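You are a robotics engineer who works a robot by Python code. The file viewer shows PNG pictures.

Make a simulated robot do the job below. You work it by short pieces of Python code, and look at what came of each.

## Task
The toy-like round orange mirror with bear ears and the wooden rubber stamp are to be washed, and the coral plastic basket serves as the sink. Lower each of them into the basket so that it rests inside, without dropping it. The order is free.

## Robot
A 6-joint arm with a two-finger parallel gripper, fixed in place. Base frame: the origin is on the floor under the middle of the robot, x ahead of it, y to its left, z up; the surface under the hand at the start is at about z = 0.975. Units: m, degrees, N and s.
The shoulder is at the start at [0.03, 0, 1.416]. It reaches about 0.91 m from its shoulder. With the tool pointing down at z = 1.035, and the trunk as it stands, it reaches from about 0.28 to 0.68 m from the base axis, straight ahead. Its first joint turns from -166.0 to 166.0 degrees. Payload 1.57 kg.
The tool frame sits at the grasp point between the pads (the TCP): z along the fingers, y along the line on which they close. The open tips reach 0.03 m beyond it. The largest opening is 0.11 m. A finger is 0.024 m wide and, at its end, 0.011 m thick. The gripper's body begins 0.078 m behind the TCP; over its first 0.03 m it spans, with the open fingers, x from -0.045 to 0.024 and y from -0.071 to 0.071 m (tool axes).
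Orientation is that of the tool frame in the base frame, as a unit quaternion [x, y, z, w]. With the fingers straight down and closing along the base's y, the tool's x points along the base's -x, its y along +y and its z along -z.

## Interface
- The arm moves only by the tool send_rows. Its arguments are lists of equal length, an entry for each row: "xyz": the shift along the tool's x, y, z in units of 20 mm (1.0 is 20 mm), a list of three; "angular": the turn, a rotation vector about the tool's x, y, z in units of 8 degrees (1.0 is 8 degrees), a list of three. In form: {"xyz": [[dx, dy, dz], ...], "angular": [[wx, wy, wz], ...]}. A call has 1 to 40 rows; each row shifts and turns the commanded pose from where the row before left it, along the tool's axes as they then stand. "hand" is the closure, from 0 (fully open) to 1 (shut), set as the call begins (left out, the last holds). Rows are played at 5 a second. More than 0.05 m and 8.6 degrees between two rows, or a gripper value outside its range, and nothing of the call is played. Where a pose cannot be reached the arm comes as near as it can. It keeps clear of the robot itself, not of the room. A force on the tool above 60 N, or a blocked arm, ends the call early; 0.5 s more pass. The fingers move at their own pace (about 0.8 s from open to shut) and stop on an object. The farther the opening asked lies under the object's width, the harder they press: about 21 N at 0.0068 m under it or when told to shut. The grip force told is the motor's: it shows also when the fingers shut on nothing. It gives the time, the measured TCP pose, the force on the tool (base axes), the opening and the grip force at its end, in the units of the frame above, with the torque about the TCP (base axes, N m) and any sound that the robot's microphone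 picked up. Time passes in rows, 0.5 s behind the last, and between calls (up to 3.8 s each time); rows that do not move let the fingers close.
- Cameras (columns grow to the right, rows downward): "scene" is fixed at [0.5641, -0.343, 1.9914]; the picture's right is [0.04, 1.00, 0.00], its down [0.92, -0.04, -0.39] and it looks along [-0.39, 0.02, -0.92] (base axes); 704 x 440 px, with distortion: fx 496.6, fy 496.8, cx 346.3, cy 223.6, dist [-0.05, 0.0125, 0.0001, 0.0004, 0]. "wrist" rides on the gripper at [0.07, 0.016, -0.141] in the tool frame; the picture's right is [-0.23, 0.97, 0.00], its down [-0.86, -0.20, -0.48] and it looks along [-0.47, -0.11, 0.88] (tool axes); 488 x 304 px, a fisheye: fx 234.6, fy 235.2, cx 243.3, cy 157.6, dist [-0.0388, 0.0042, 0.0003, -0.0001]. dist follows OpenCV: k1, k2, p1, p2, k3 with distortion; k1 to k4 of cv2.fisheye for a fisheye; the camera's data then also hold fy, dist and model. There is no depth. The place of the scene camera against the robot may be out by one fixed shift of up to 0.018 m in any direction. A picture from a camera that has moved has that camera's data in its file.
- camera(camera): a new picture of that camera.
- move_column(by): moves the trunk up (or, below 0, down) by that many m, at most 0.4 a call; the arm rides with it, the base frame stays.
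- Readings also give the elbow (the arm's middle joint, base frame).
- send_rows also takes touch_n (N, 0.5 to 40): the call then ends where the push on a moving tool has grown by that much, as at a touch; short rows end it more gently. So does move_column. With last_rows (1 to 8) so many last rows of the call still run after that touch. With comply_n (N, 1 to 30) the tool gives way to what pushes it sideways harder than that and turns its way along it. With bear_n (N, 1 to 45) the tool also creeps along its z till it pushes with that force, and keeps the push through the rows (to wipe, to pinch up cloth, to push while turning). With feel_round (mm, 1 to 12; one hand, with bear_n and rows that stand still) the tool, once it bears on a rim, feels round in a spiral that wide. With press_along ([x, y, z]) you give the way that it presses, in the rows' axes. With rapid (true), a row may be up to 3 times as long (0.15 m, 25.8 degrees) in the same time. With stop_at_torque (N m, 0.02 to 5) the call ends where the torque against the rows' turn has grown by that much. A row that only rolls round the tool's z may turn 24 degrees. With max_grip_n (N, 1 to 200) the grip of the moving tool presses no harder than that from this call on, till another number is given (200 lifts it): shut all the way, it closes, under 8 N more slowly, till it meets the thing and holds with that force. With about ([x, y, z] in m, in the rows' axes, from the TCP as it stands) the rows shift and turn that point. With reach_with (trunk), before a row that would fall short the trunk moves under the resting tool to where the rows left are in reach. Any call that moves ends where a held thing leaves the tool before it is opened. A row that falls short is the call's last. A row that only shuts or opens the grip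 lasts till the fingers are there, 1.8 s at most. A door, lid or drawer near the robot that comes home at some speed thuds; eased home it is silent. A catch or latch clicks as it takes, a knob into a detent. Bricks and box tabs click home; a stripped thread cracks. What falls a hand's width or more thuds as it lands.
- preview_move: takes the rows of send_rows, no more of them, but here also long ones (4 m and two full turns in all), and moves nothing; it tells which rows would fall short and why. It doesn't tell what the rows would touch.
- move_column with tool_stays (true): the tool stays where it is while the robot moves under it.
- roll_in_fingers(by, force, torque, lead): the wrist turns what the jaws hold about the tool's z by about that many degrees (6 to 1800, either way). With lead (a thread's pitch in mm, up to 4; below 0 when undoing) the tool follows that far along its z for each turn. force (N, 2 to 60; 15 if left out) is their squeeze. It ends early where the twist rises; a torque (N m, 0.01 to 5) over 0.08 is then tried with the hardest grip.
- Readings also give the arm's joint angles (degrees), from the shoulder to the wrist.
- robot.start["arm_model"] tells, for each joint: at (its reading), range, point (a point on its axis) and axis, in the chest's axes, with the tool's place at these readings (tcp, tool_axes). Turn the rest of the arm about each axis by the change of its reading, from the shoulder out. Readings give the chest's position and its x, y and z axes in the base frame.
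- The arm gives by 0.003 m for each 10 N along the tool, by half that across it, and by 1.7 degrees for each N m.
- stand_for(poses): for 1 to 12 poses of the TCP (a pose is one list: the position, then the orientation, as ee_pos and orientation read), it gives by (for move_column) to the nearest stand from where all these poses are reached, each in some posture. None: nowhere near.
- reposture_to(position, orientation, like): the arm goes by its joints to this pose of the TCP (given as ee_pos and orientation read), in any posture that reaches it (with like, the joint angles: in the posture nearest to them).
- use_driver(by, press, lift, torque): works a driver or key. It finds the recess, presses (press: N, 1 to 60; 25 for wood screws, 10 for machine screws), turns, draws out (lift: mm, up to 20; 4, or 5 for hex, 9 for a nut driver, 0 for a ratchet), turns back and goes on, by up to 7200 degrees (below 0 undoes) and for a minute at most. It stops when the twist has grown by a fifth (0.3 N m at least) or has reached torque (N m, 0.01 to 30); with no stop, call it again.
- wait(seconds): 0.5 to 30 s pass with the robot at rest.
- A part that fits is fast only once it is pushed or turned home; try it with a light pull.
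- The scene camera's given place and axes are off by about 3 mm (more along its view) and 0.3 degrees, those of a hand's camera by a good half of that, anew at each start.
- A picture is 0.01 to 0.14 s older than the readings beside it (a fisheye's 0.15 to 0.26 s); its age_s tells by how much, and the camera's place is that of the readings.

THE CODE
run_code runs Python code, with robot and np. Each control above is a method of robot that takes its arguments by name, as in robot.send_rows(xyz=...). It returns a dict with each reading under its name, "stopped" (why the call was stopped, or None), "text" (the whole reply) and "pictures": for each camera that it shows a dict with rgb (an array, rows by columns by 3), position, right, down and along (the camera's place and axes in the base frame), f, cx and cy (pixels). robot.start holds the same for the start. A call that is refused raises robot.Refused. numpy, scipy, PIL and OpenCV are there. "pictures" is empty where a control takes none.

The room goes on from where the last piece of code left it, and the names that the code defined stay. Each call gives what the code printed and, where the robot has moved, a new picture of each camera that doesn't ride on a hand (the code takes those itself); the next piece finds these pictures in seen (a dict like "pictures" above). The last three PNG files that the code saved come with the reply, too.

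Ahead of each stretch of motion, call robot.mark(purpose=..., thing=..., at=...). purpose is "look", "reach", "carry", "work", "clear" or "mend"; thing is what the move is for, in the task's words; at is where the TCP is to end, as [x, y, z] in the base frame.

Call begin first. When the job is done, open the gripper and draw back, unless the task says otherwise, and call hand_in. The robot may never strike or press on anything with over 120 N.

Request:
begin()

```text
The code runs in /workdir/runs/start0.
clock: 0.0
ee_pos: [0.2345, -0.3632, 1.2928]
orientation: [0.0, 1.0, 0.0, -0.001]
ft_force: [-0.7, 0.2, -0.2]
wrist_torque: [0.0, 0.01, -0.02]
grip_width: 0.1102
finger_force: 0.1
joint angles: [60.4, 21.3, 0.0, 111.1, -14.8, 55.6, -75.2]
elbow: [0.1095, -0.1379, 1.7234]
trunk travel left (down, up): [-0.409, 0.181]
chest position: [-0.0002, -0.0015, 1.416]
chest axes: [[1.0, 0.0002, 0.0], [-0.0002, 1.0, 0.0], [0.0, 0.0, 1.0]]
at 0 s; pictures: scene
```

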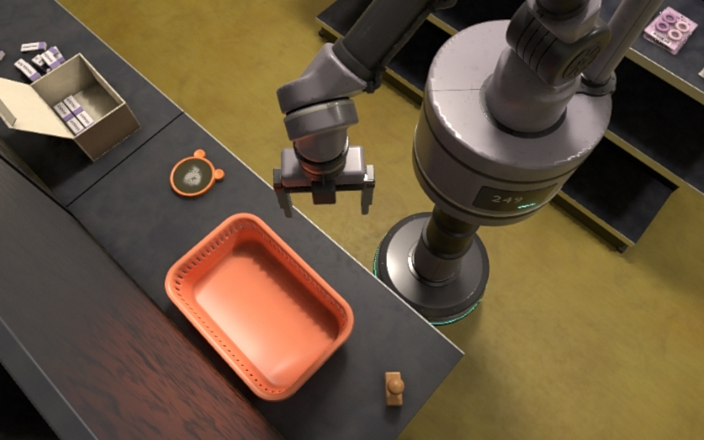

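```python
import cv2, json
from PIL import Image
print({k:v for k,v in robot.start.items() if k!='pictures'})
s=robot.camera(camera='scene')['pictures']['scene']
print({k:v for k,v in s.items() if k!='rgb'})
w=robot.camera(camera='wrist')['pictures']['wrist']
print({k:v for k,v in w.items() if k!='rgb'})
def crop(p,x0,y0,x1,y1,sc,fn):
    im=Image.fromarray(p['rgb'][y0:y1,x0:x1]).resize(((x1-x0)*sc,(y1-y0)*sc),Image.BICUBIC); im.save(fn)
crop(s,155,135,245,215,10,'a.png')
crop(s,360,355,430,425,12,'b.png')
crop(w,0,0,488,304,2,'c.png')
```

```text
{'stopped': None, 'text': 'clock: 0.0\nee_pos: [0.2345, -0.3632, 1.2928]\norientation: [0.0, 1.0, 0.0, -0.001]\nft_force: [-0.7, 0.2, -0.2]\nwrist_torque: [0.0, 0.01, -0.02]\ngrip_width: 0.1102\nfinger_force: 0.1\njoint angles: [60.4, 21.3, 0.0, 111.1, -14.8, 55.6, -75.2]\nelbow: [0.1095, -0.1379, 1.7234]\ntrunk travel left (down, up): [-0.409, 0.181]\nchest position: [-0.0002, -0.0015, 1.416]\nchest axes: [[1.0, 0.0002, 0.0], [-0.0002, 1.0, 0.0], [0.0, 0.0, 1.0]]', 'clock': 0.0, 'ee_pos': [0.2345, -0.3632, 1.2928], 'orientation': [0.0, 1.0, 0.0, -0.001], 'ft_force': [-0.7, 0.2, -0.2], 'wrist_torque': [0.0, 0.01, -0.02], 'grip_width': 0.1102, 'finger_force': 0.1, 'joint angles': [60.4, 21.3, 0.0, 111.1, -14.8, 55.6, -75.2], 'elbow': [0.1095, -0.1379, 1.7234], 'trunk travel left (down, up)': [-0.409, 0.181], 'chest position': [-0.0002, -0.0015, 1.416], 'chest axes': [[1.0, 0.0002, 0.0], [-0.0002, 1.0, 0.0], [0.0, 0.0, 1.0]], 'arm_model': {'at': [60.41, 21.25, 0.0, 111.07, -14.79, 55.65, -75.2], 'range': [[-164.0, 164.0], [-84.0, 118.0], [0.0, 0.0], [2.0, 147.0], [-164.0, 164.0], [-164.0, 164.0], [-172.0, 172.0]], 'point': [[0.03, 0.0, -0.1619], [0.03, 0.0, 0.0], [0.0484, -0.0325, 0.096], [0.1082, -0.1378, 0.3066], [0.1574, -0.2243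, 0.2654], [0.2361, -0.3628, 0.1203], [0.2361, -0.3628, 0.0503]], 'axis': [[0.0, 0.0, -1.0], [0.8696, 0.4938, 0.0], [0.0, 0.0, 0.0], [0.8696, 0.4938, 0.0], [0.3651, -0.6429, -0.6733], [0.8372, 0.2213, -0.5002], [0.0, 0.0, -1.0]], 'slides': [False, False, False, False, False, False, False], 'tcp': [0.236, -0.3628, -0.1227], 'tool_axes': [[-1.0, -0.0001, 0.0], [-0.0001, 1.0, 0.0], [0.0, 0.0, -1.0]]}}
{'position': array([ 0.5641, -0.343 ,  1.9914]), 'right': array([0.0433, 0.9991, 0.    ]), 'down': array([ 0.9189, -0.0398, -0.3924]), 'along': array([-0.3921,  0.017 , -0.9198]), 'f': 496.6, 'cx': 346.3, 'cy': 223.6, 'fy': 496.8, 'dist': array([-0.05  ,  0.0125,  0.0001,  0.0004,  0.    ]), 'model': 'radial', 'age_s': 0.043}
{'position': array([ 0.1659, -0.3466,  1.4341]), 'right': array([2.274e-01, 9.738e-01, 4.000e-04]), 'down': array([ 0.8559, -0.2   ,  0.477 ]), 'along': array([ 0.4646, -0.1082, -0.8789]), 'f': 234.6, 'cx': 243.3, 'cy': 157.6, 'fy': 235.2, 'dist': array([-0.0388,  0.0042,  0.0003, -0.0001]), 'model': 'fisheye', 'age_s': 0.177}
at 0 s; pictures: a.png, b.png, c.png
```

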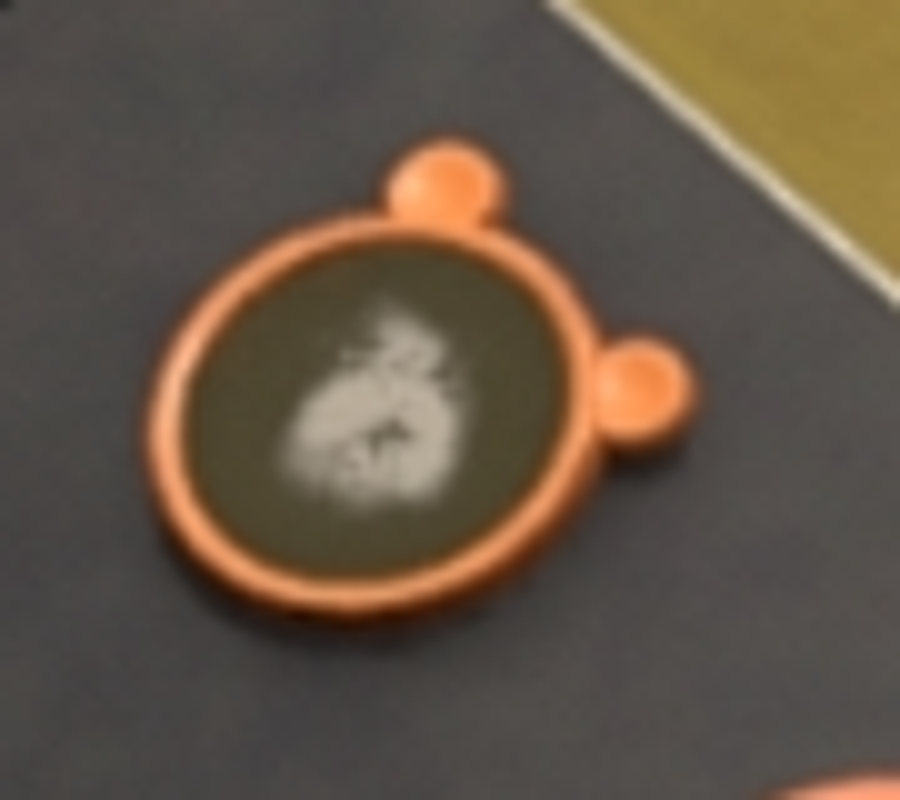

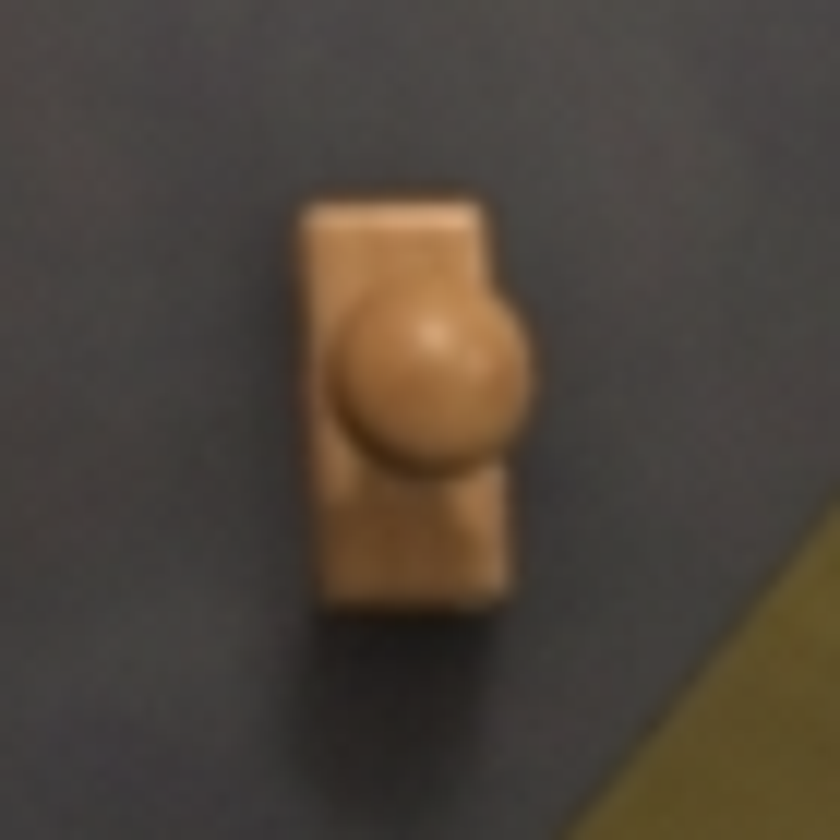

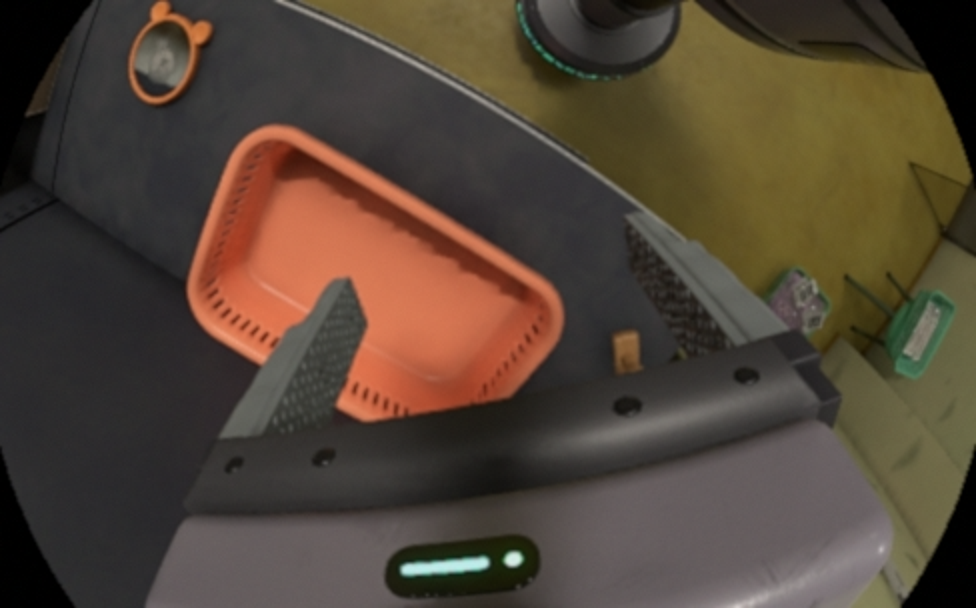

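```python
from scipy.spatial.transform import Rotation as Rot
def Kof(p): return np.array([[p['f'],0,p['cx']],[0,p.get('fy',p['f']),p['cy']],[0,0,1.]])
def ray(p,u,v):
    pt=np.array([[[u,v]]],float)
    if p['model']=='fisheye': n=cv2.fisheye.undistortPoints(pt,Kof(p),np.array(p['dist'],float))[0,0]
    else: n=cv2.undistortPoints(pt,Kof(p),np.array(p['dist'],float))[0,0]
    d=n[0]*np.array(p['right'])+n[1]*np.array(p['down'])+np.array(p['along'])
    return np.array(p['position']),d/np.linalg.norm(d)
def onz(p,u,v,z):
    o,d=ray(p,u,v); return o+d*(z-o[2])/d[2]
def proj(p,P):
    P=np.atleast_2d(np.array(P,float))-p['position']
    c=np.stack([P@p['right'],P@p['down'],P@p['along']],1)
    if p['model']=='fisheye':
        r=np.hypot(c[:,0],c[:,1]); th=np.arctan2(r,c[:,2]); k=p['dist']
        td=th*(1+k[0]*th**2+k[1]*th**4+k[2]*th**6+k[3]*th**8)
        return np.stack([p['cx']+p['f']*td*c[:,0]/r,p['cy']+p['fy']*td*c[:,1]/r],1)
    return cv2.projectPoints(c,np.zeros(3),np.zeros(3),Kof(p),np.array(p['dist'],float))[0][:,0]
def tri(*rs):
    A=np.zeros((3,3));b=np.zeros(3)
    for o,d in rs:
        M=np.eye(3)-np.outer(d,d);A+=M;b+=M@o
    X=np.linalg.solve(A,b)
    return X,[float(np.linalg.norm(np.cross(X-o,d))) for o,d in rs]
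def ortho(p,z,x0,x1,y0,y1,res=0.001):
    xs=np.arange(x0,x1,res);ys=np.arange(y0,y1,res)
    X,Y=np.meshgrid(xs,ys,indexing='ij')
    uv=proj(p,np.stack([X.ravel(),Y.ravel(),np.full(X.size,z)],1)).astype(np.float32)
    return cv2.remap(p['rgb'],uv[:,0].reshape(X.shape),uv[:,1].reshape(X.shape),cv2.INTER_CUBIC)
np.set_printoptions(precision=4,suppress=True)
s0,w0=s,w
print('ear1',tri(ray(s,155+44.5-.5,135+19-.5),ray(w,80,5.5)))
print('ear2',tri(ray(s,155+64-.5,135+39-.5),ray(w,100,15.5)))
print('mir',tri(ray(s,155+37.5-.5,135+41-.5),ray(w,81,29)))
print('stamp',tri(ray(s,360+395/12-.5,355+215/12-.5),ray(w,312.5,167)))
Image.fromarray(np.hstack([ortho(s,0.975,-0.1,0.8,-1.0,-0.0,0.0015),ortho(w,0.975,-0.1,0.8,-1.0,-0.0,0.0015)])).save('a.png')
crop(s,0,0,704,440,2,'b.png')
g=(255*(w['rgb']/255.)**0.5).astype(np.uint8)
Image.fromarray(g).resize((1464,912),Image.BICUBIC).save('c.png')
```

```text
ear1 (array([-0.0461, -0.6573,  1.0012]), [0.002940727299237963, 0.002940727299237936])
ear2 (array([ 0.0092, -0.608 ,  1.0046]), [0.0015479523549207458, 0.001547952354920666])
mir (array([ 0.0101, -0.6691,  0.9998]), [0.002710767284252365, 0.0027107672842523324])
stamp (array([ 0.4574, -0.2513,  0.994 ]), [0.0027130891279847705, 0.0027130891279847583])
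at 0 s; pictures: a.png, b.png, c.png
```

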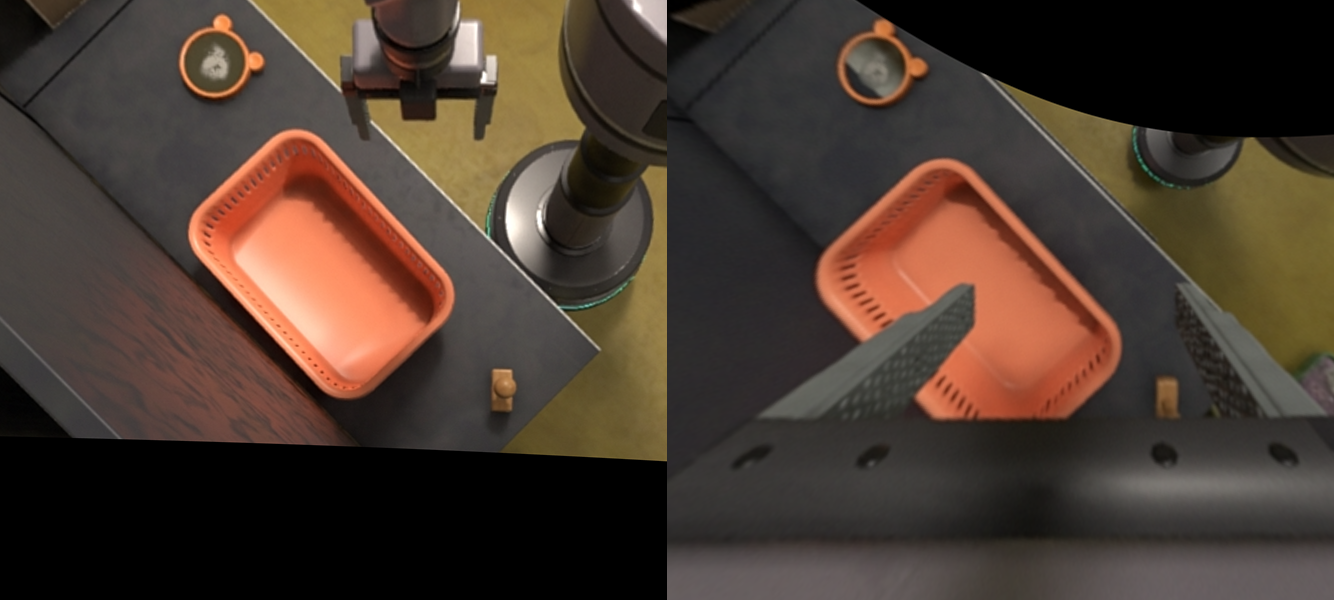

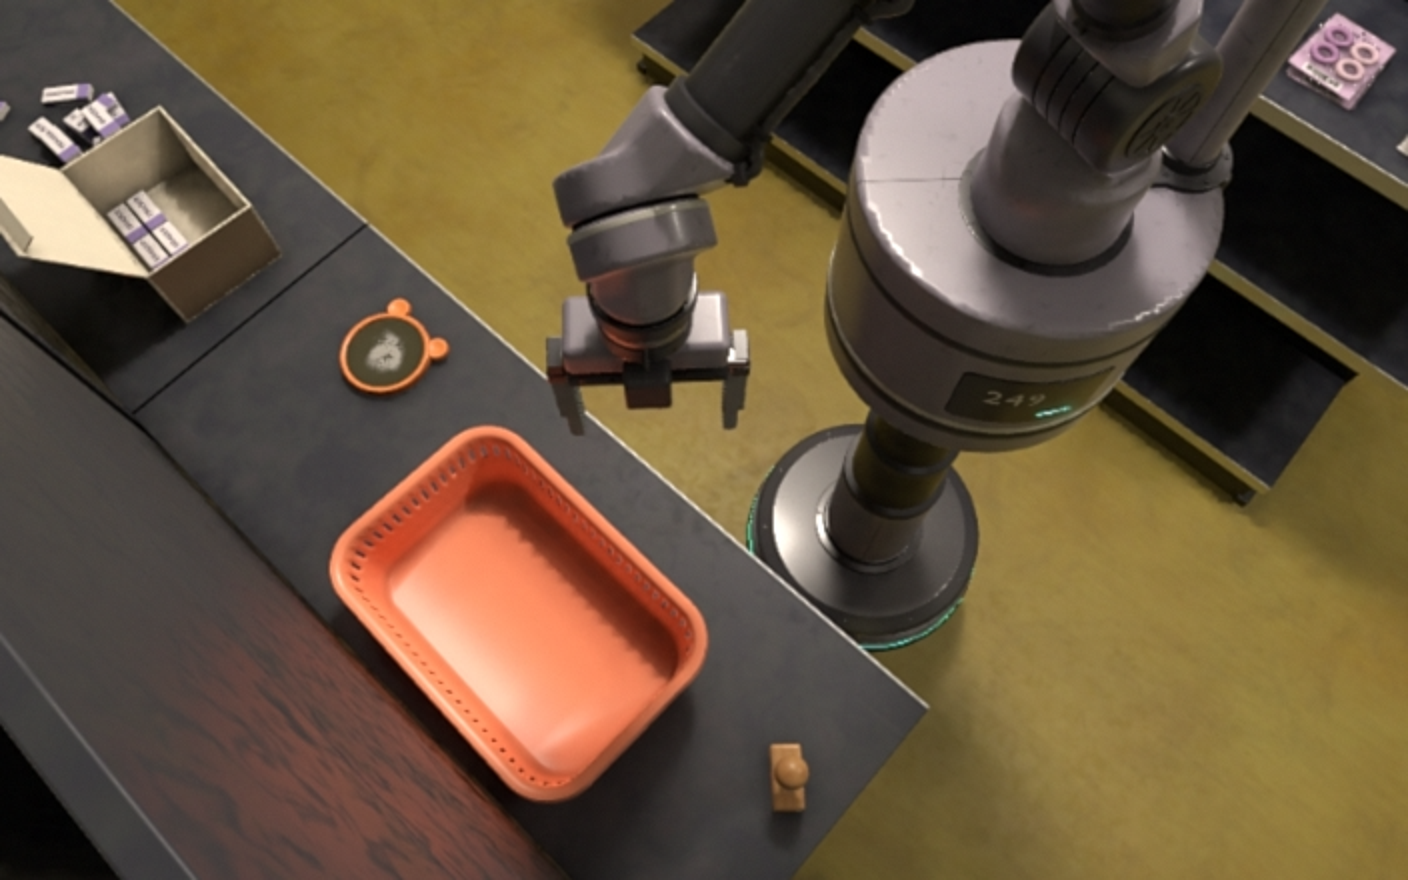

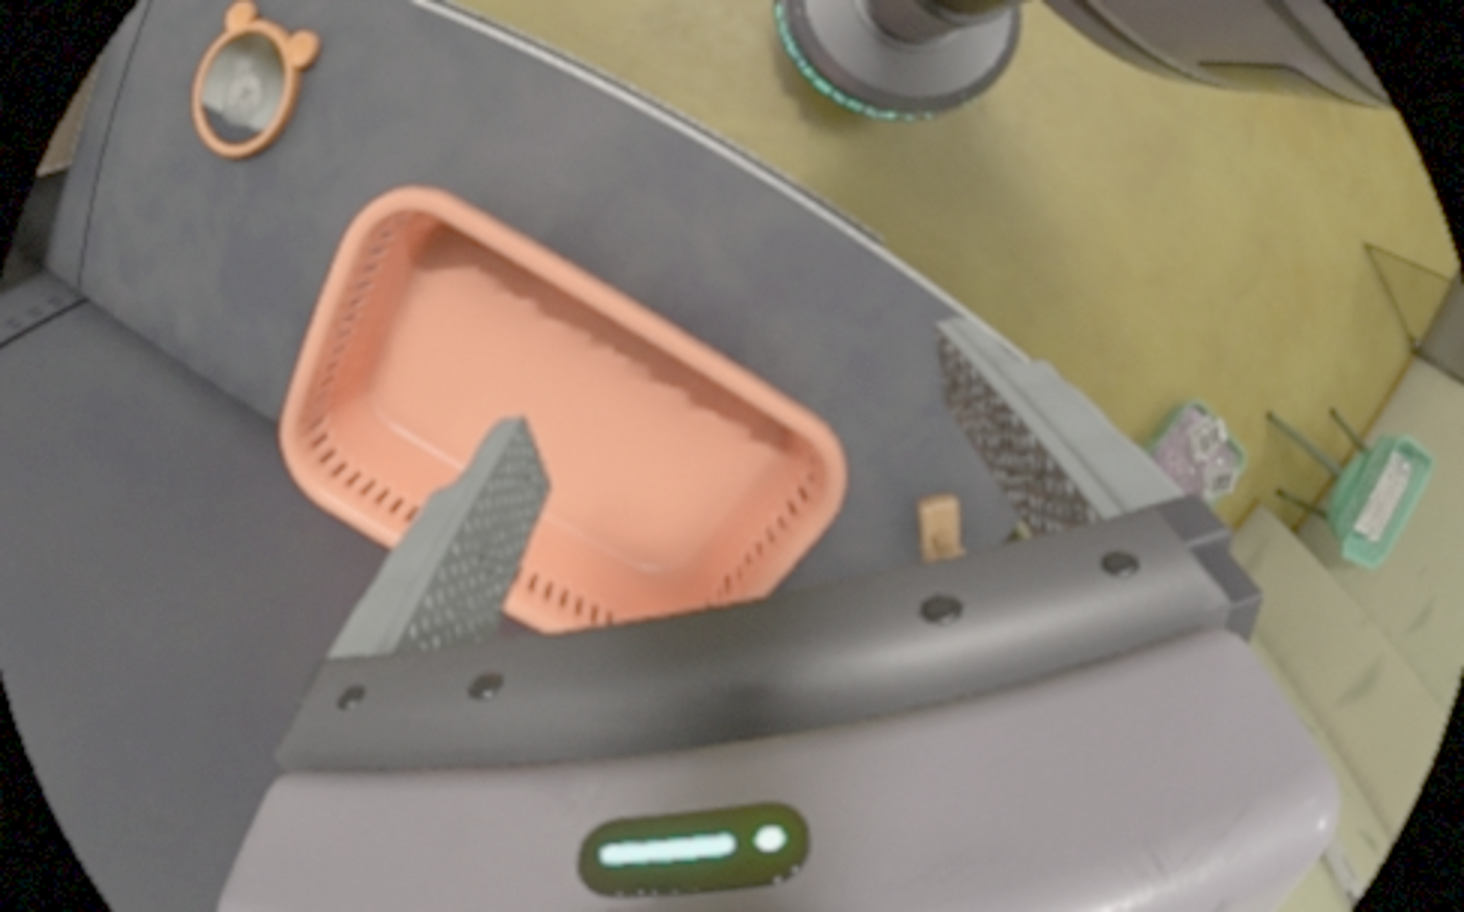

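```python
def avg(cam,n=6):
    ps=[robot.camera(camera=cam)['pictures'][cam] for _ in range(n)]
    p=dict(ps[-1]); p['rgb']=np.mean([q['rgb'].astype(float) for q in ps],0).round().astype(np.uint8); return p
s0=avg('scene');w0=avg('wrist')
def grid(img,x0,y0,res,step=0.02):
    img=img.copy()
    for x in np.arange(np.ceil(x0/step)*step,x0+img.shape[0]*res,step):
        r=int(round((x-x0)/res)); cv2.line(img,(0,r),(img.shape[1],r),(0,200,200),1); cv2.putText(img,'%.2f'%x,(2,r-2),0,0.4,(255,255,0),1)
    for y in np.arange(np.ceil(y0/step)*step,y0+img.shape[1]*res,step):
        c=int(round((y-y0)/res)); cv2.line(img,(c,0),(c,img.shape[0]),(0,200,200),1); cv2.putText(img,'%.2f'%y,(c+2,12),0,0.4,(255,255,0),1)
    return img
def og(ps,z,x0,x1,y0,y1,res,fn,step=0.02):
    Image.fromarray(np.hstack([grid(ortho(p,z,x0,x1,y0,y1,res),x0,y0,res,step) for p in ps])).save(fn)
og([s0,w0],0.987,-0.09,0.08,-0.76,-0.58,0.00025,'a.png')
og([s0,w0],1.075,0.08,0.56,-0.74,-0.26,0.0007,'b.png',0.05)
og([s0,w0],0.98,0.08,0.56,-0.74,-0.2,0.0008,'c.png',0.05)
T=np.array(robot.start['ee_pos'])
print(proj(s0,[T+[0,-0.06,-0.03],T+[0,0.06,-0.03]]))
print(proj(w0,[T+[0,-0.055,-0.03],T+[0,0.055,-0.03]]))
```

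```text
[[287.6079 215.0325]
 [362.1223 212.0818]]
[[178.4133 147.1862]
 [310.1111 118.7772]]
at 0 s; pictures: a.png, b.png, c.png
```

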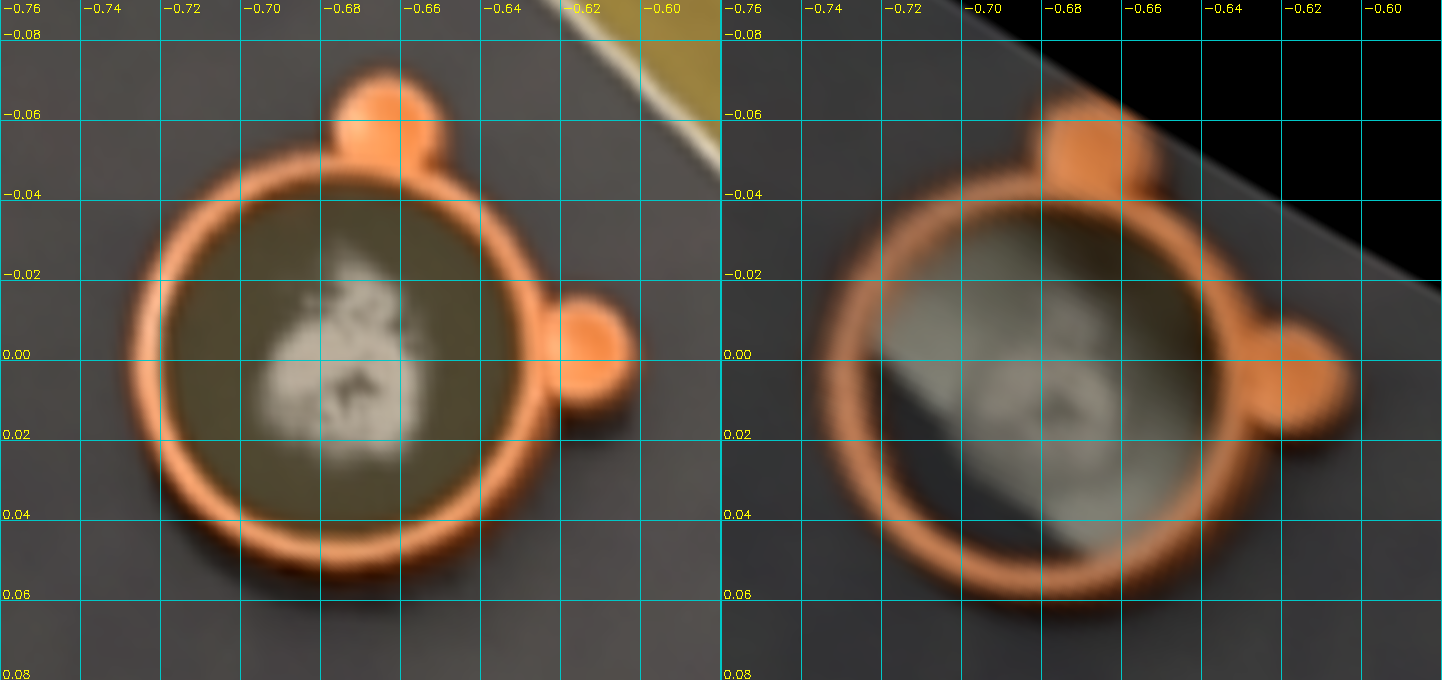

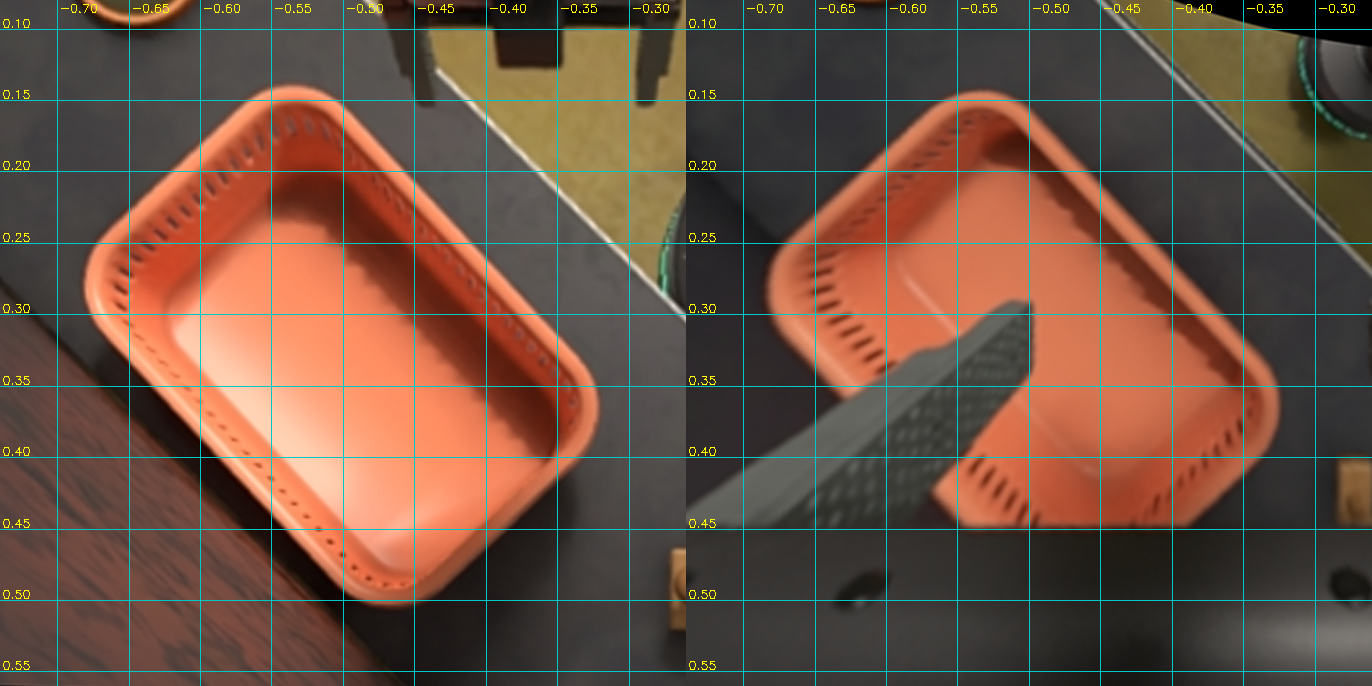

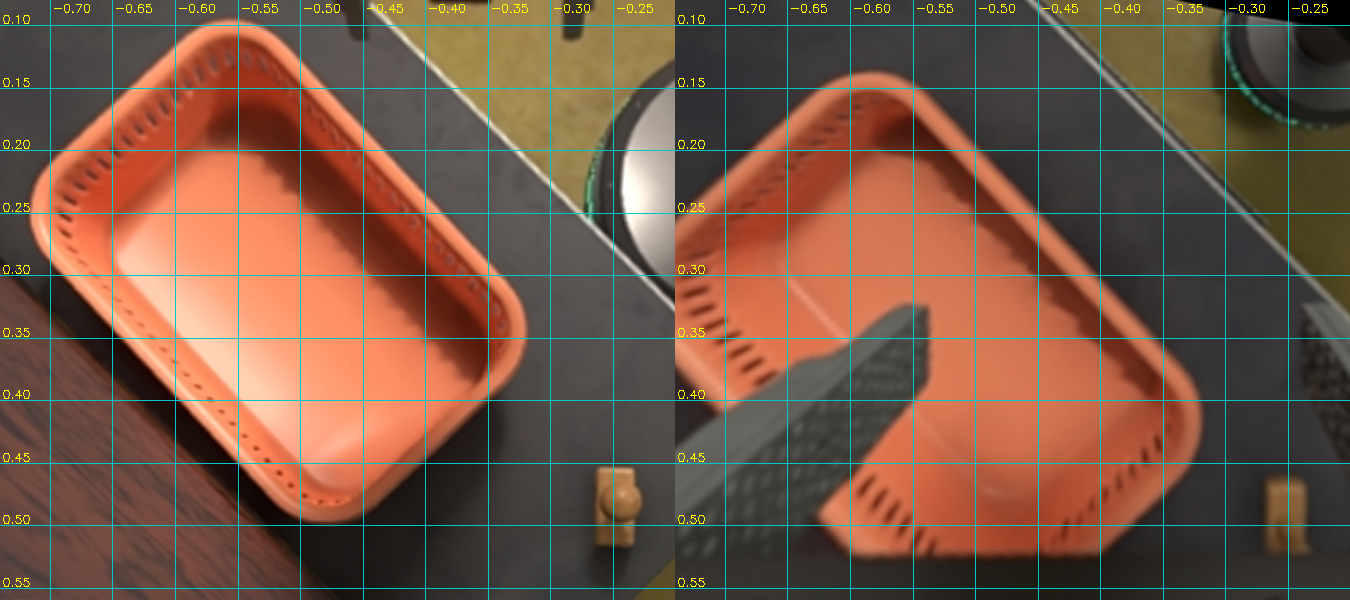

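```python
def Rdown(yaw):  # yaw about base z from the start orientation
    return Rot.from_euler('z',yaw,degrees=True)*Rot.from_quat([0,1,0,0])
ax=np.array([0.735,0.678,0]);ax/=np.linalg.norm(ax); bc=np.array([0.323,-0.502,0])
poses=[[0.003,-0.678,1.005]+list(Rdown(-49).as_quat()),[0.003,-0.678,1.16]+list(Rdown(-49).as_quat()),
 list(bc-0.045*ax+[0,0,1.005])+list(Rdown(-47).as_quat()),[0.487,-0.253,1.03]+list(Rdown(0).as_quat()),[0.487,-0.253,1.2]+list(Rdown(0).as_quat()),list(bc+0.075*ax+[0,0,1.03])+list(Rdown(-47).as_quat())]
r=robot.stand_for(poses=[[float(a) for a in p] for p in poses]);print(r['text'])
poses[0][1]=-0.70
r=robot.stand_for(poses=[[float(a) for a in p] for p in poses]);print(r['text'])
crop(w0,130,80,380,220,6,'a.png')
crop(s0,260,130,390,230,9,'b.png')
```

```text
by: None
by: None
at 0 s; pictures: scene, a.png, b.png
```

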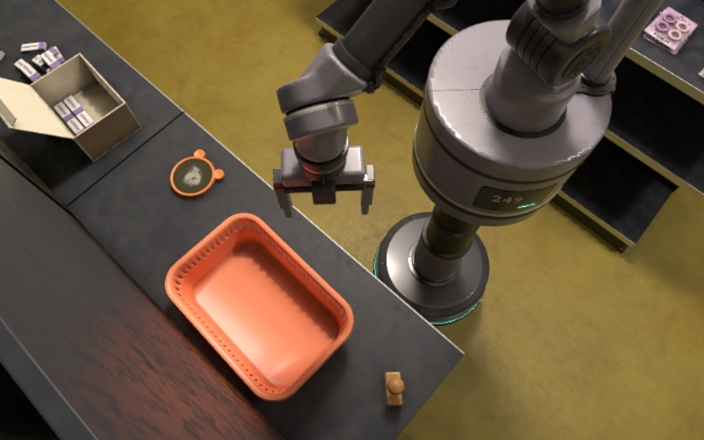

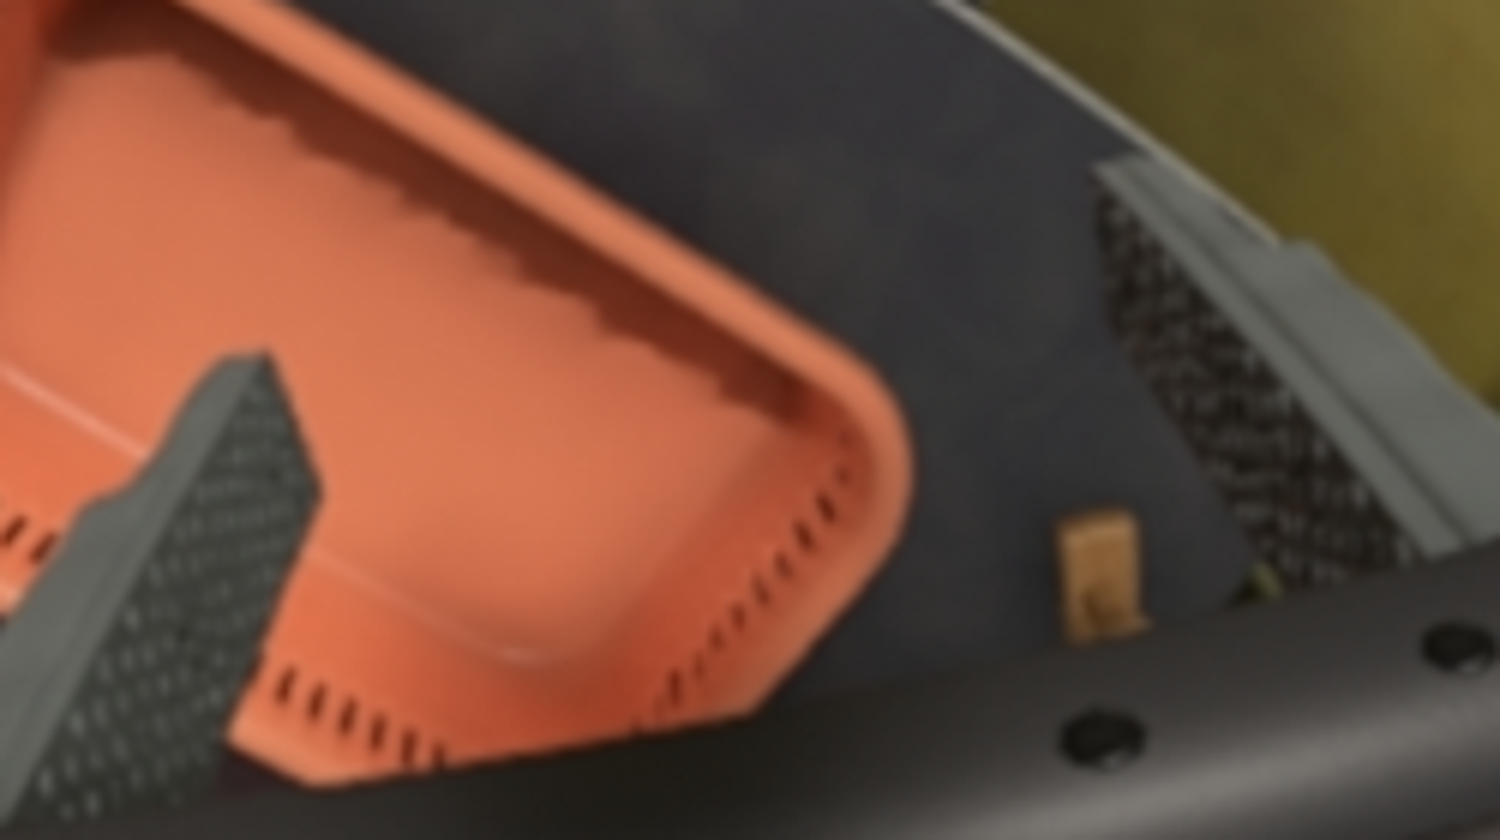

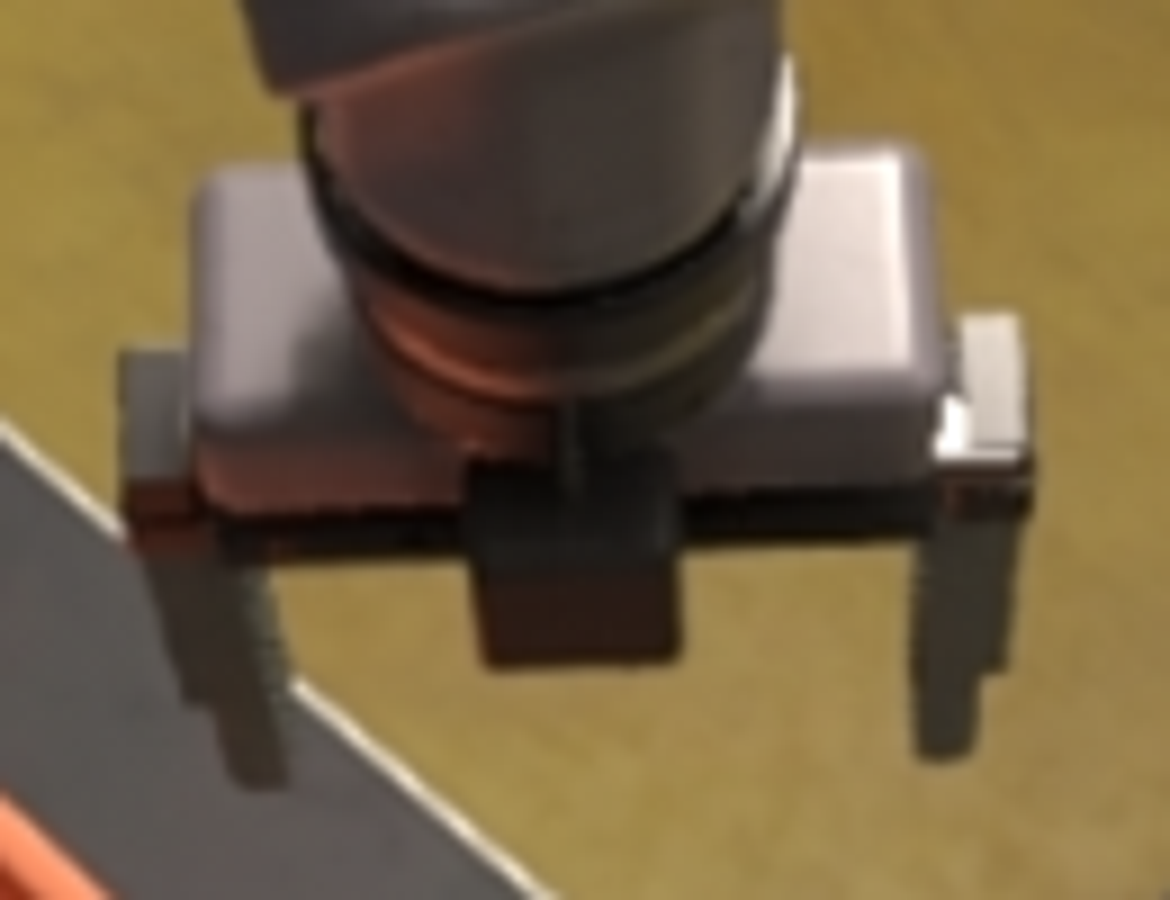

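```python
poses[0][1]=-0.678
for p in poses:
    print(np.array(p),robot.stand_for(poses=[[float(a) for a in p]])['text'])
am=robot.start['arm_model']
from scipy.optimize import least_squares
def fk(q,allp=False):
    R=Rot.identity();t=np.zeros(3);pts=[]
    for i in range(7):
        a=np.array(am['axis'][i]);p=np.array(am['point'][i])
        pts.append(R.apply(p)+t)
        if np.linalg.norm(a)<.5: continue
        Ri=Rot.from_rotvec(a/np.linalg.norm(a)*np.radians(q[i]-am['at'][i]))
        t=R.apply(p-Ri.apply(p))+t;R=R*Ri
    P=R.apply(am['tcp'])+t; O=R*Rot.from_matrix(np.array(am['tool_axes']).T)
    return (P,O,pts) if allp else (P,O)
idx=[0,1,3,4,5,6]
lo=np.array([am['range'][i][0] for i in idx]);hi=np.array([am['range'][i][1] for i in idx])
def ik(P,O,cz=1.416,q0=None):
    q0=np.array(am['at'] if q0 is None else q0,float)
    def f(x):
        q=np.zeros(7);q[idx]=x;p,o=fk(q)
        return np.r_[(p+[-0.0002,-0.0015,cz]-P)*1000,np.degrees((o*O.inv()).as_rotvec())*5]
    r=least_squares(f,np.clip(q0[idx],lo+.01,hi-.01),bounds=(lo,hi))
    q=np.zeros(7);q[idx]=r.x
    return q.round(1),round(float(np.linalg.norm(r.fun)),2)
for cz in [1.416,1.35,1.3,1.25,1.2]:
    print(cz)
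    for p in poses: print('  ',*ik(np.array(p[:3]),Rot.from_quat(p[3:]),cz))
```

```text
[ 0.003  -0.678   1.005   0.4147  0.91    0.      0.    ] by: None
[ 0.003  -0.678   1.16    0.4147  0.91    0.      0.    ] by: None
[ 0.2899 -0.5325  1.005   0.3987  0.9171  0.      0.    ] by: -0.1
[ 0.487 -0.253  1.03   0.     1.     0.     0.   ] by: -0.1
[ 0.487 -0.253  1.2    0.     1.     0.     0.   ] by: 0.0
[ 0.3781 -0.4511  1.03    0.3987  0.9171  0.      0.    ] by: -0.1
1.416
   [ 92.3  98.2   0.   12.7 -22.   77.8 -65.3] 26.05
   [ 92.3  85.    0.   12.6 -29.6  97.2 -72.8] 10.08
   [ 63.9  78.5   0.   57.1 -13.6  51.8 -30.5] 0.0
   [ 28.8  65.4   0.   83.6  -9.2  36.  -38. ] 0.0
   [ 28.8  44.6   0.   88.9 -14.4  54.2 -43.2] 0.0
   [ 52.2  71.3   0.   68.6 -12.2  46.7 -17.4] 0.0
1.35
   [ 92.3  92.6   0.   12.6 -25.2  86.4 -68.4] 15.91
   [ 92.3  79.4   0.   12.6 -32.9 104.5 -76.1] 11.58
   [ 63.9  69.4   0.   63.4 -14.6  55.1 -31.5] 0.0
   [ 28.8  56.6   0.   87.5 -10.8  41.7 -39.6] 0.0
   [ 28.8  38.5   0.   86.8 -17.4  64.2 -46.2] 0.0
   [ 52.2  62.8   0.   73.  -13.6  51.5 -18.8] 0.0
1.3
   [ 92.3  88.4   0.   12.7 -27.6  92.6 -70.9] 11.53
   [ 92.3  75.2   0.   12.6 -35.4 109.7 -78.6] 15.99
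   [ 63.9  63.4   0.   65.9 -15.9  59.2 -32.8] 0.0
   [ 28.8  50.5   0.   88.9 -12.3  47.2 -41.1] 0.0
   [ 28.8  34.8   0.   83.6 -20.2  72.6 -49. ] 0.0
   [ 52.2  57.    0.   74.6 -15.   56.5 -20.3] 0.0
1.25
   [ 92.3  84.1   0.   12.7 -30.1  98.5 -73.4] 9.99
   [ 92.3  71.    0.   12.7 -37.8 114.4 -81.1] 23.2
   [ 63.9  58.2   0.   66.8 -17.5  64.5 -34.4] 0.0
   [ 28.8  45.    0.   89.  -14.2  53.7 -43. ] 0.0
   [ 28.8  32.    0.   78.8 -23.5  81.9 -52.3] 0.0
   [ 52.2  52.    0.   74.6 -16.9  62.5 -22.1] 0.0
1.2
   [ 92.3  79.8   0.   12.7 -32.6 104.  -75.9] 11.29
   [ 92.3  66.9   0.   12.6 -40.1 118.6 -83.4] 33.15
   [ 63.9  53.7   0.   66.  -19.6  70.8 -36.5] 0.0
   [ 28.8  40.2   0.   87.7 -16.4  61.  -45.2] 0.0
   [ 28.8  30.3   0.   72.5 -27.4  92.2 -56.3] 0.0
   [ 52.2  47.6   0.   73.2 -19.1  69.5 -24.4] 0.0
at 0 s; pictures: scene
```

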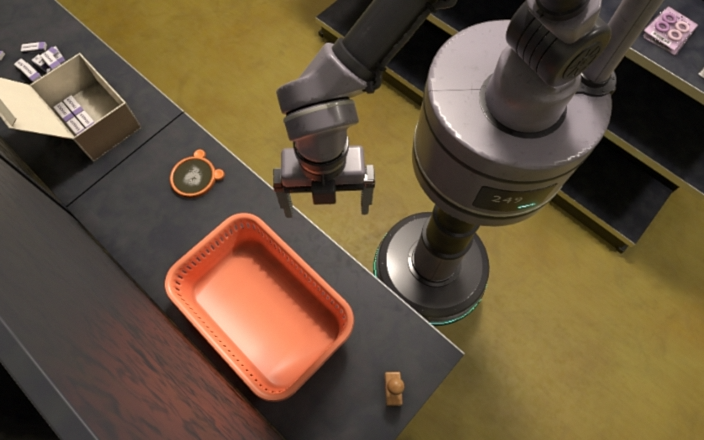

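```python
def Rt(yaw,tilt): return Rdown(yaw)*Rot.from_euler('y',-tilt,degrees=True)
print(Rt(-55,15).as_matrix())
M=np.array([0.003,-0.678,0.981])
for cz in [1.416,1.366,1.316]:
  for tilt in [10,14,18]:
    O=Rt(-55,tilt);z=O.apply([0,0,1]);P=M-0.026*z
    print(cz,tilt,P,*ik(P,O,cz),*ik(P-0.08*z,O,cz),*ik(P+[0,0,0.13],O,cz))
O=Rt(-55,14);z=O.apply([0,0,1]);P=M-0.026*z
pp=[list(P)+list(O.as_quat()),list(P+[0,0,.13])+list(O.as_quat())]+poses[2:]
print(robot.stand_for(poses=[[float(a) for a in p] for p in pp])['text'])
```

```text
[[-0.554   0.8192  0.1485]
 [ 0.7912  0.5736 -0.212 ]
 [-0.2588  0.     -0.9659]]
1.416 10 [ 0.0004 -0.6743  1.0066] [ 94.8  95.4   0.   19.7 -10.9  67.4 -61.9] 0.0 [ 95.6  76.3   0.   45.8  -7.5  59.2 -61.4] 0.0 [ 94.8  73.2   0.   42.4 -10.6  66.8 -61.8] 0.0
1.416 14 [-0.0006 -0.6728  1.0062] [ 95.9  88.2   0.   36.   -1.4  53.4 -63.1] 0.0 [ 97.1  72.6   0.   54.8   0.7  49.9 -64.5] 0.0 [ 95.9  69.8   0.   50.5  -3.5  58.  -63.3] 0.0
1.416 18 [-0.0016 -0.6714  1.0057] [ 97.   85.    0.   44.4   7.7  44.9 -67.6] 0.0 [ 98.6  70.2   0.   61.9  10.   42.5 -70.2] 0.0 [ 97.   67.3   0.   57.    4.1  50.7 -66.7] 0.0
1.366 10 [ 0.0004 -0.6743  1.0066] [ 94.8  83.9   0.   34.8  -9.2  63.1 -61.1] 0.0 [ 95.6  70.3   0.   48.8  -8.9  62.7 -61.9] 0.0 [ 94.8  68.4   0.   43.2 -12.6  71.7 -62.8] 0.0
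1.366 14 [-0.0006 -0.6728  1.0062] [ 95.9  79.9   0.   44.4  -1.3  53.3 -63.1] 0.0 [ 97.1  66.7   0.   57.5  -1.2  53.6 -64.5] 0.0 [ 95.9  64.8   0.   51.3  -5.7  62.9 -63.8] 0.0
1.366 18 [-0.0016 -0.6714  1.0057] [ 97.   77.2   0.   51.4   7.1  45.8 -67.4] 0.0 [ 98.6  64.2   0.   64.5   7.4  46.2 -69.4] 0.0 [ 97.   62.2   0.   57.9   1.5  55.5 -66.4] 0.0
1.316 10 [ 0.0004 -0.6743  1.0066] [ 94.8  76.7   0.   40.6  -9.8  64.7 -61.4] 0.0 [ 95.6  65.5   0.   49.5 -10.8  67.7 -62.8] 0.0 [ 94.8  64.8   0.   41.3 -15.2  78.3 -64.3] 0.0
1.316 14 [-0.0006 -0.6728  1.0062] [ 95.9  73.2   0.   49.   -2.5  55.7 -63.2] 0.0 [ 97.1  61.7   0.   58.3  -3.5  58.6 -64.8] 0.0 [ 95.9  60.9   0.   50.   -8.4  69.1 -64.6] 0.0
1.316 18 [-0.0016 -0.6714  1.0057] [ 97.   70.7   0.   55.5   5.5  48.4 -67. ] 0.0 [ 98.6  58.9   0.   65.5   4.5  51.  -68.7] 0.0 [ 97.   58.    0.   56.9  -1.5  61.4 -66.4] 0.0
by: None
at 0 s; pictures: scene
```

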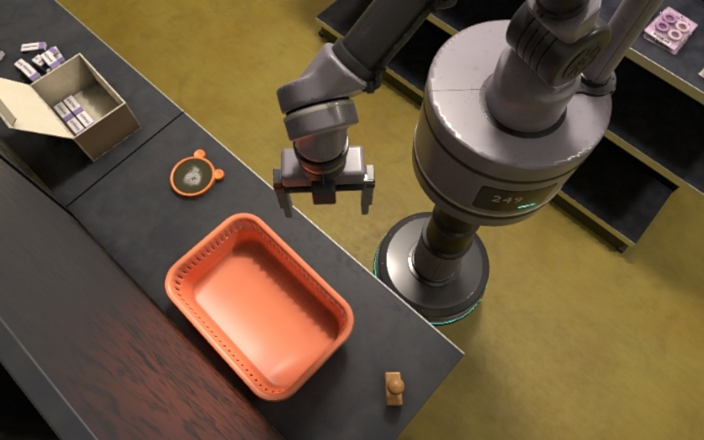

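```python
cur={'P':np.array(robot.start['ee_pos']),'O':Rot.from_quat(robot.start['orientation'])}
def rows_from(poses,P0=None,O0=None):
    P0=cur['P'] if P0 is None else P0;O0=cur['O'] if O0 is None else O0
    xyz=[];ang=[]
    for P,O in poses:
        xyz.append([float(a) for a in O0.inv().apply(np.array(P)-P0)/0.02]);ang.append([float(a) for a in np.degrees((O0.inv()*O).as_rotvec())/8])
        P0,O0=np.array(P),O
    return dict(xyz=xyz,angular=ang)
for tilt in [10,14,18,25]:
    O=Rt(-55,tilt);z=O.apply([0,0,1]);P=M-0.026*z
    O2=Rt(-47,tilt);B=bc-0.045*ax+[0,0,1.008]
    print(tilt,robot.preview_move(**rows_from([(P-0.1*z,O),(P,O),(P+[0,0,.14],O),(B+[0,0,.14],O2),(B,O2),(B+[0,0,.14],O2),([0.487,-0.253,1.15],Rdown(0)),([0.487,-0.253,1.03],Rdown(0))]))['text'])
    print(robot.stand_for(poses=[[float(a) for a in list(P)+list(O.as_quat())]])['text'])
```

```text
10 every row is in reach
by: None
14 every row is in reach
by: -0.2
18 every row is in reach
by: -0.1
25 every row is in reach
by: -0.2
at 0 s; pictures: scene
```

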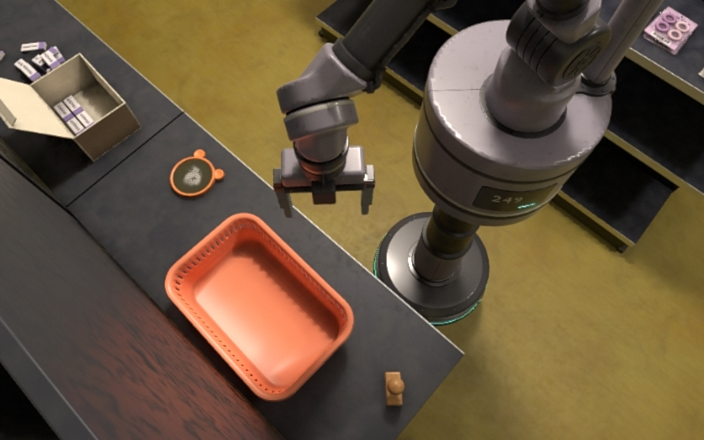

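```python
from scipy.spatial.transform import Slerp
from math import comb
def bez(cp,n=400):
    cp=np.array(cp,float);k=len(cp)-1;t=np.linspace(0,1,n)[:,None]
    return sum(comb(k,i)*t**i*(1-t)**(k-i)*cp[i] for i in range(k+1))
def plan(cps,O1,n,rot=(0,1),pts=None):
    pts=bez([cur['P']]+list(cps)) if pts is None else pts
    L=np.r_[0,np.cumsum(np.linalg.norm(np.diff(pts,axis=0),axis=1))];L/=L[-1]
    sl=Slerp([0,1],Rot.concatenate([cur['O'],O1]));out=[]
    for i in range(1,n+1):
        t=i/n;u=t*t*(3-2*t)
        out.append((np.array([np.interp(u,L,pts[:,j]) for j in range(3)]),sl(float(np.clip((u-rot[0])/(rot[1]-rot[0]),0,1)))))
    return out
def stats(ps):
    r=rows_from(ps);return np.linalg.norm(r['xyz'],axis=1).max()*.02,np.linalg.norm(r['angular'],axis=1).max()*8
def go(ps,**kw):
    r=robot.send_rows(**rows_from(ps),**kw)
    if r['stopped']: cur['P']=np.array(r['ee_pos']);cur['O']=Rot.from_quat(r['orientation'])
    else: cur['P'],cur['O']=np.array(ps[-1][0]),ps[-1][1]
    print(r['text']);print('stopped',r['stopped'],'aim',ps[-1][0],ps[-1][1].as_quat())
    return r
def fl(a): return [float(x) for x in a]
Og=Rt(-53,14);zg=Og.apply([0,0,1]);Pg=M-0.026*zg;Pp=Pg-0.06*zg
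ps=plan([Pp-0.16*zg,Pp],Og,16,rot=(0,.9));print(stats(ps))
robot.mark(purpose='reach',thing='round orange mirror with bear ears',at=fl(Pg))
r=go(ps,hand=0)
w1=avg('wrist');crop(w1,0,0,488,304,3,'a.png')
og([w0,w1],0.987,-0.09,0.08,-0.76,-0.58,0.00025,'b.png')
```

```text
(np.float64(0.04461295449904459), np.float64(5.669855192566353))
clock: 3.5
ee_pos: [-0.0065, -0.6611, 1.0655]
orientation: [0.441, 0.889, -0.05, 0.111]
ft_force: [-0.1, 0.1, -0.9]
wrist_torque: [-0.01, -0.02, 0.01]
grip_width: 0.1102
finger_force: 0.0
joint angles: [96.9, 77.1, 0.0, 48.9, 0.3, 52.6, -67.2]
elbow: [-0.0135, -0.3396, 1.4567]
joints allow a turn about the tool's z of: [240.0, -100.0]
trunk travel left (down, up): [-0.409, 0.181]
chest position: [-0.0002, -0.0017, 1.416]
chest axes: [[1.0, 0.0, 0.0], [0.0, 1.0, 0.0001], [0.0, -0.0001, 1.0]]
stopped None aim [-0.0095 -0.6614  1.0644] [ 0.4429  0.8883 -0.0544  0.1091]
at 4 s; pictures: scene, a.png, b.png
```

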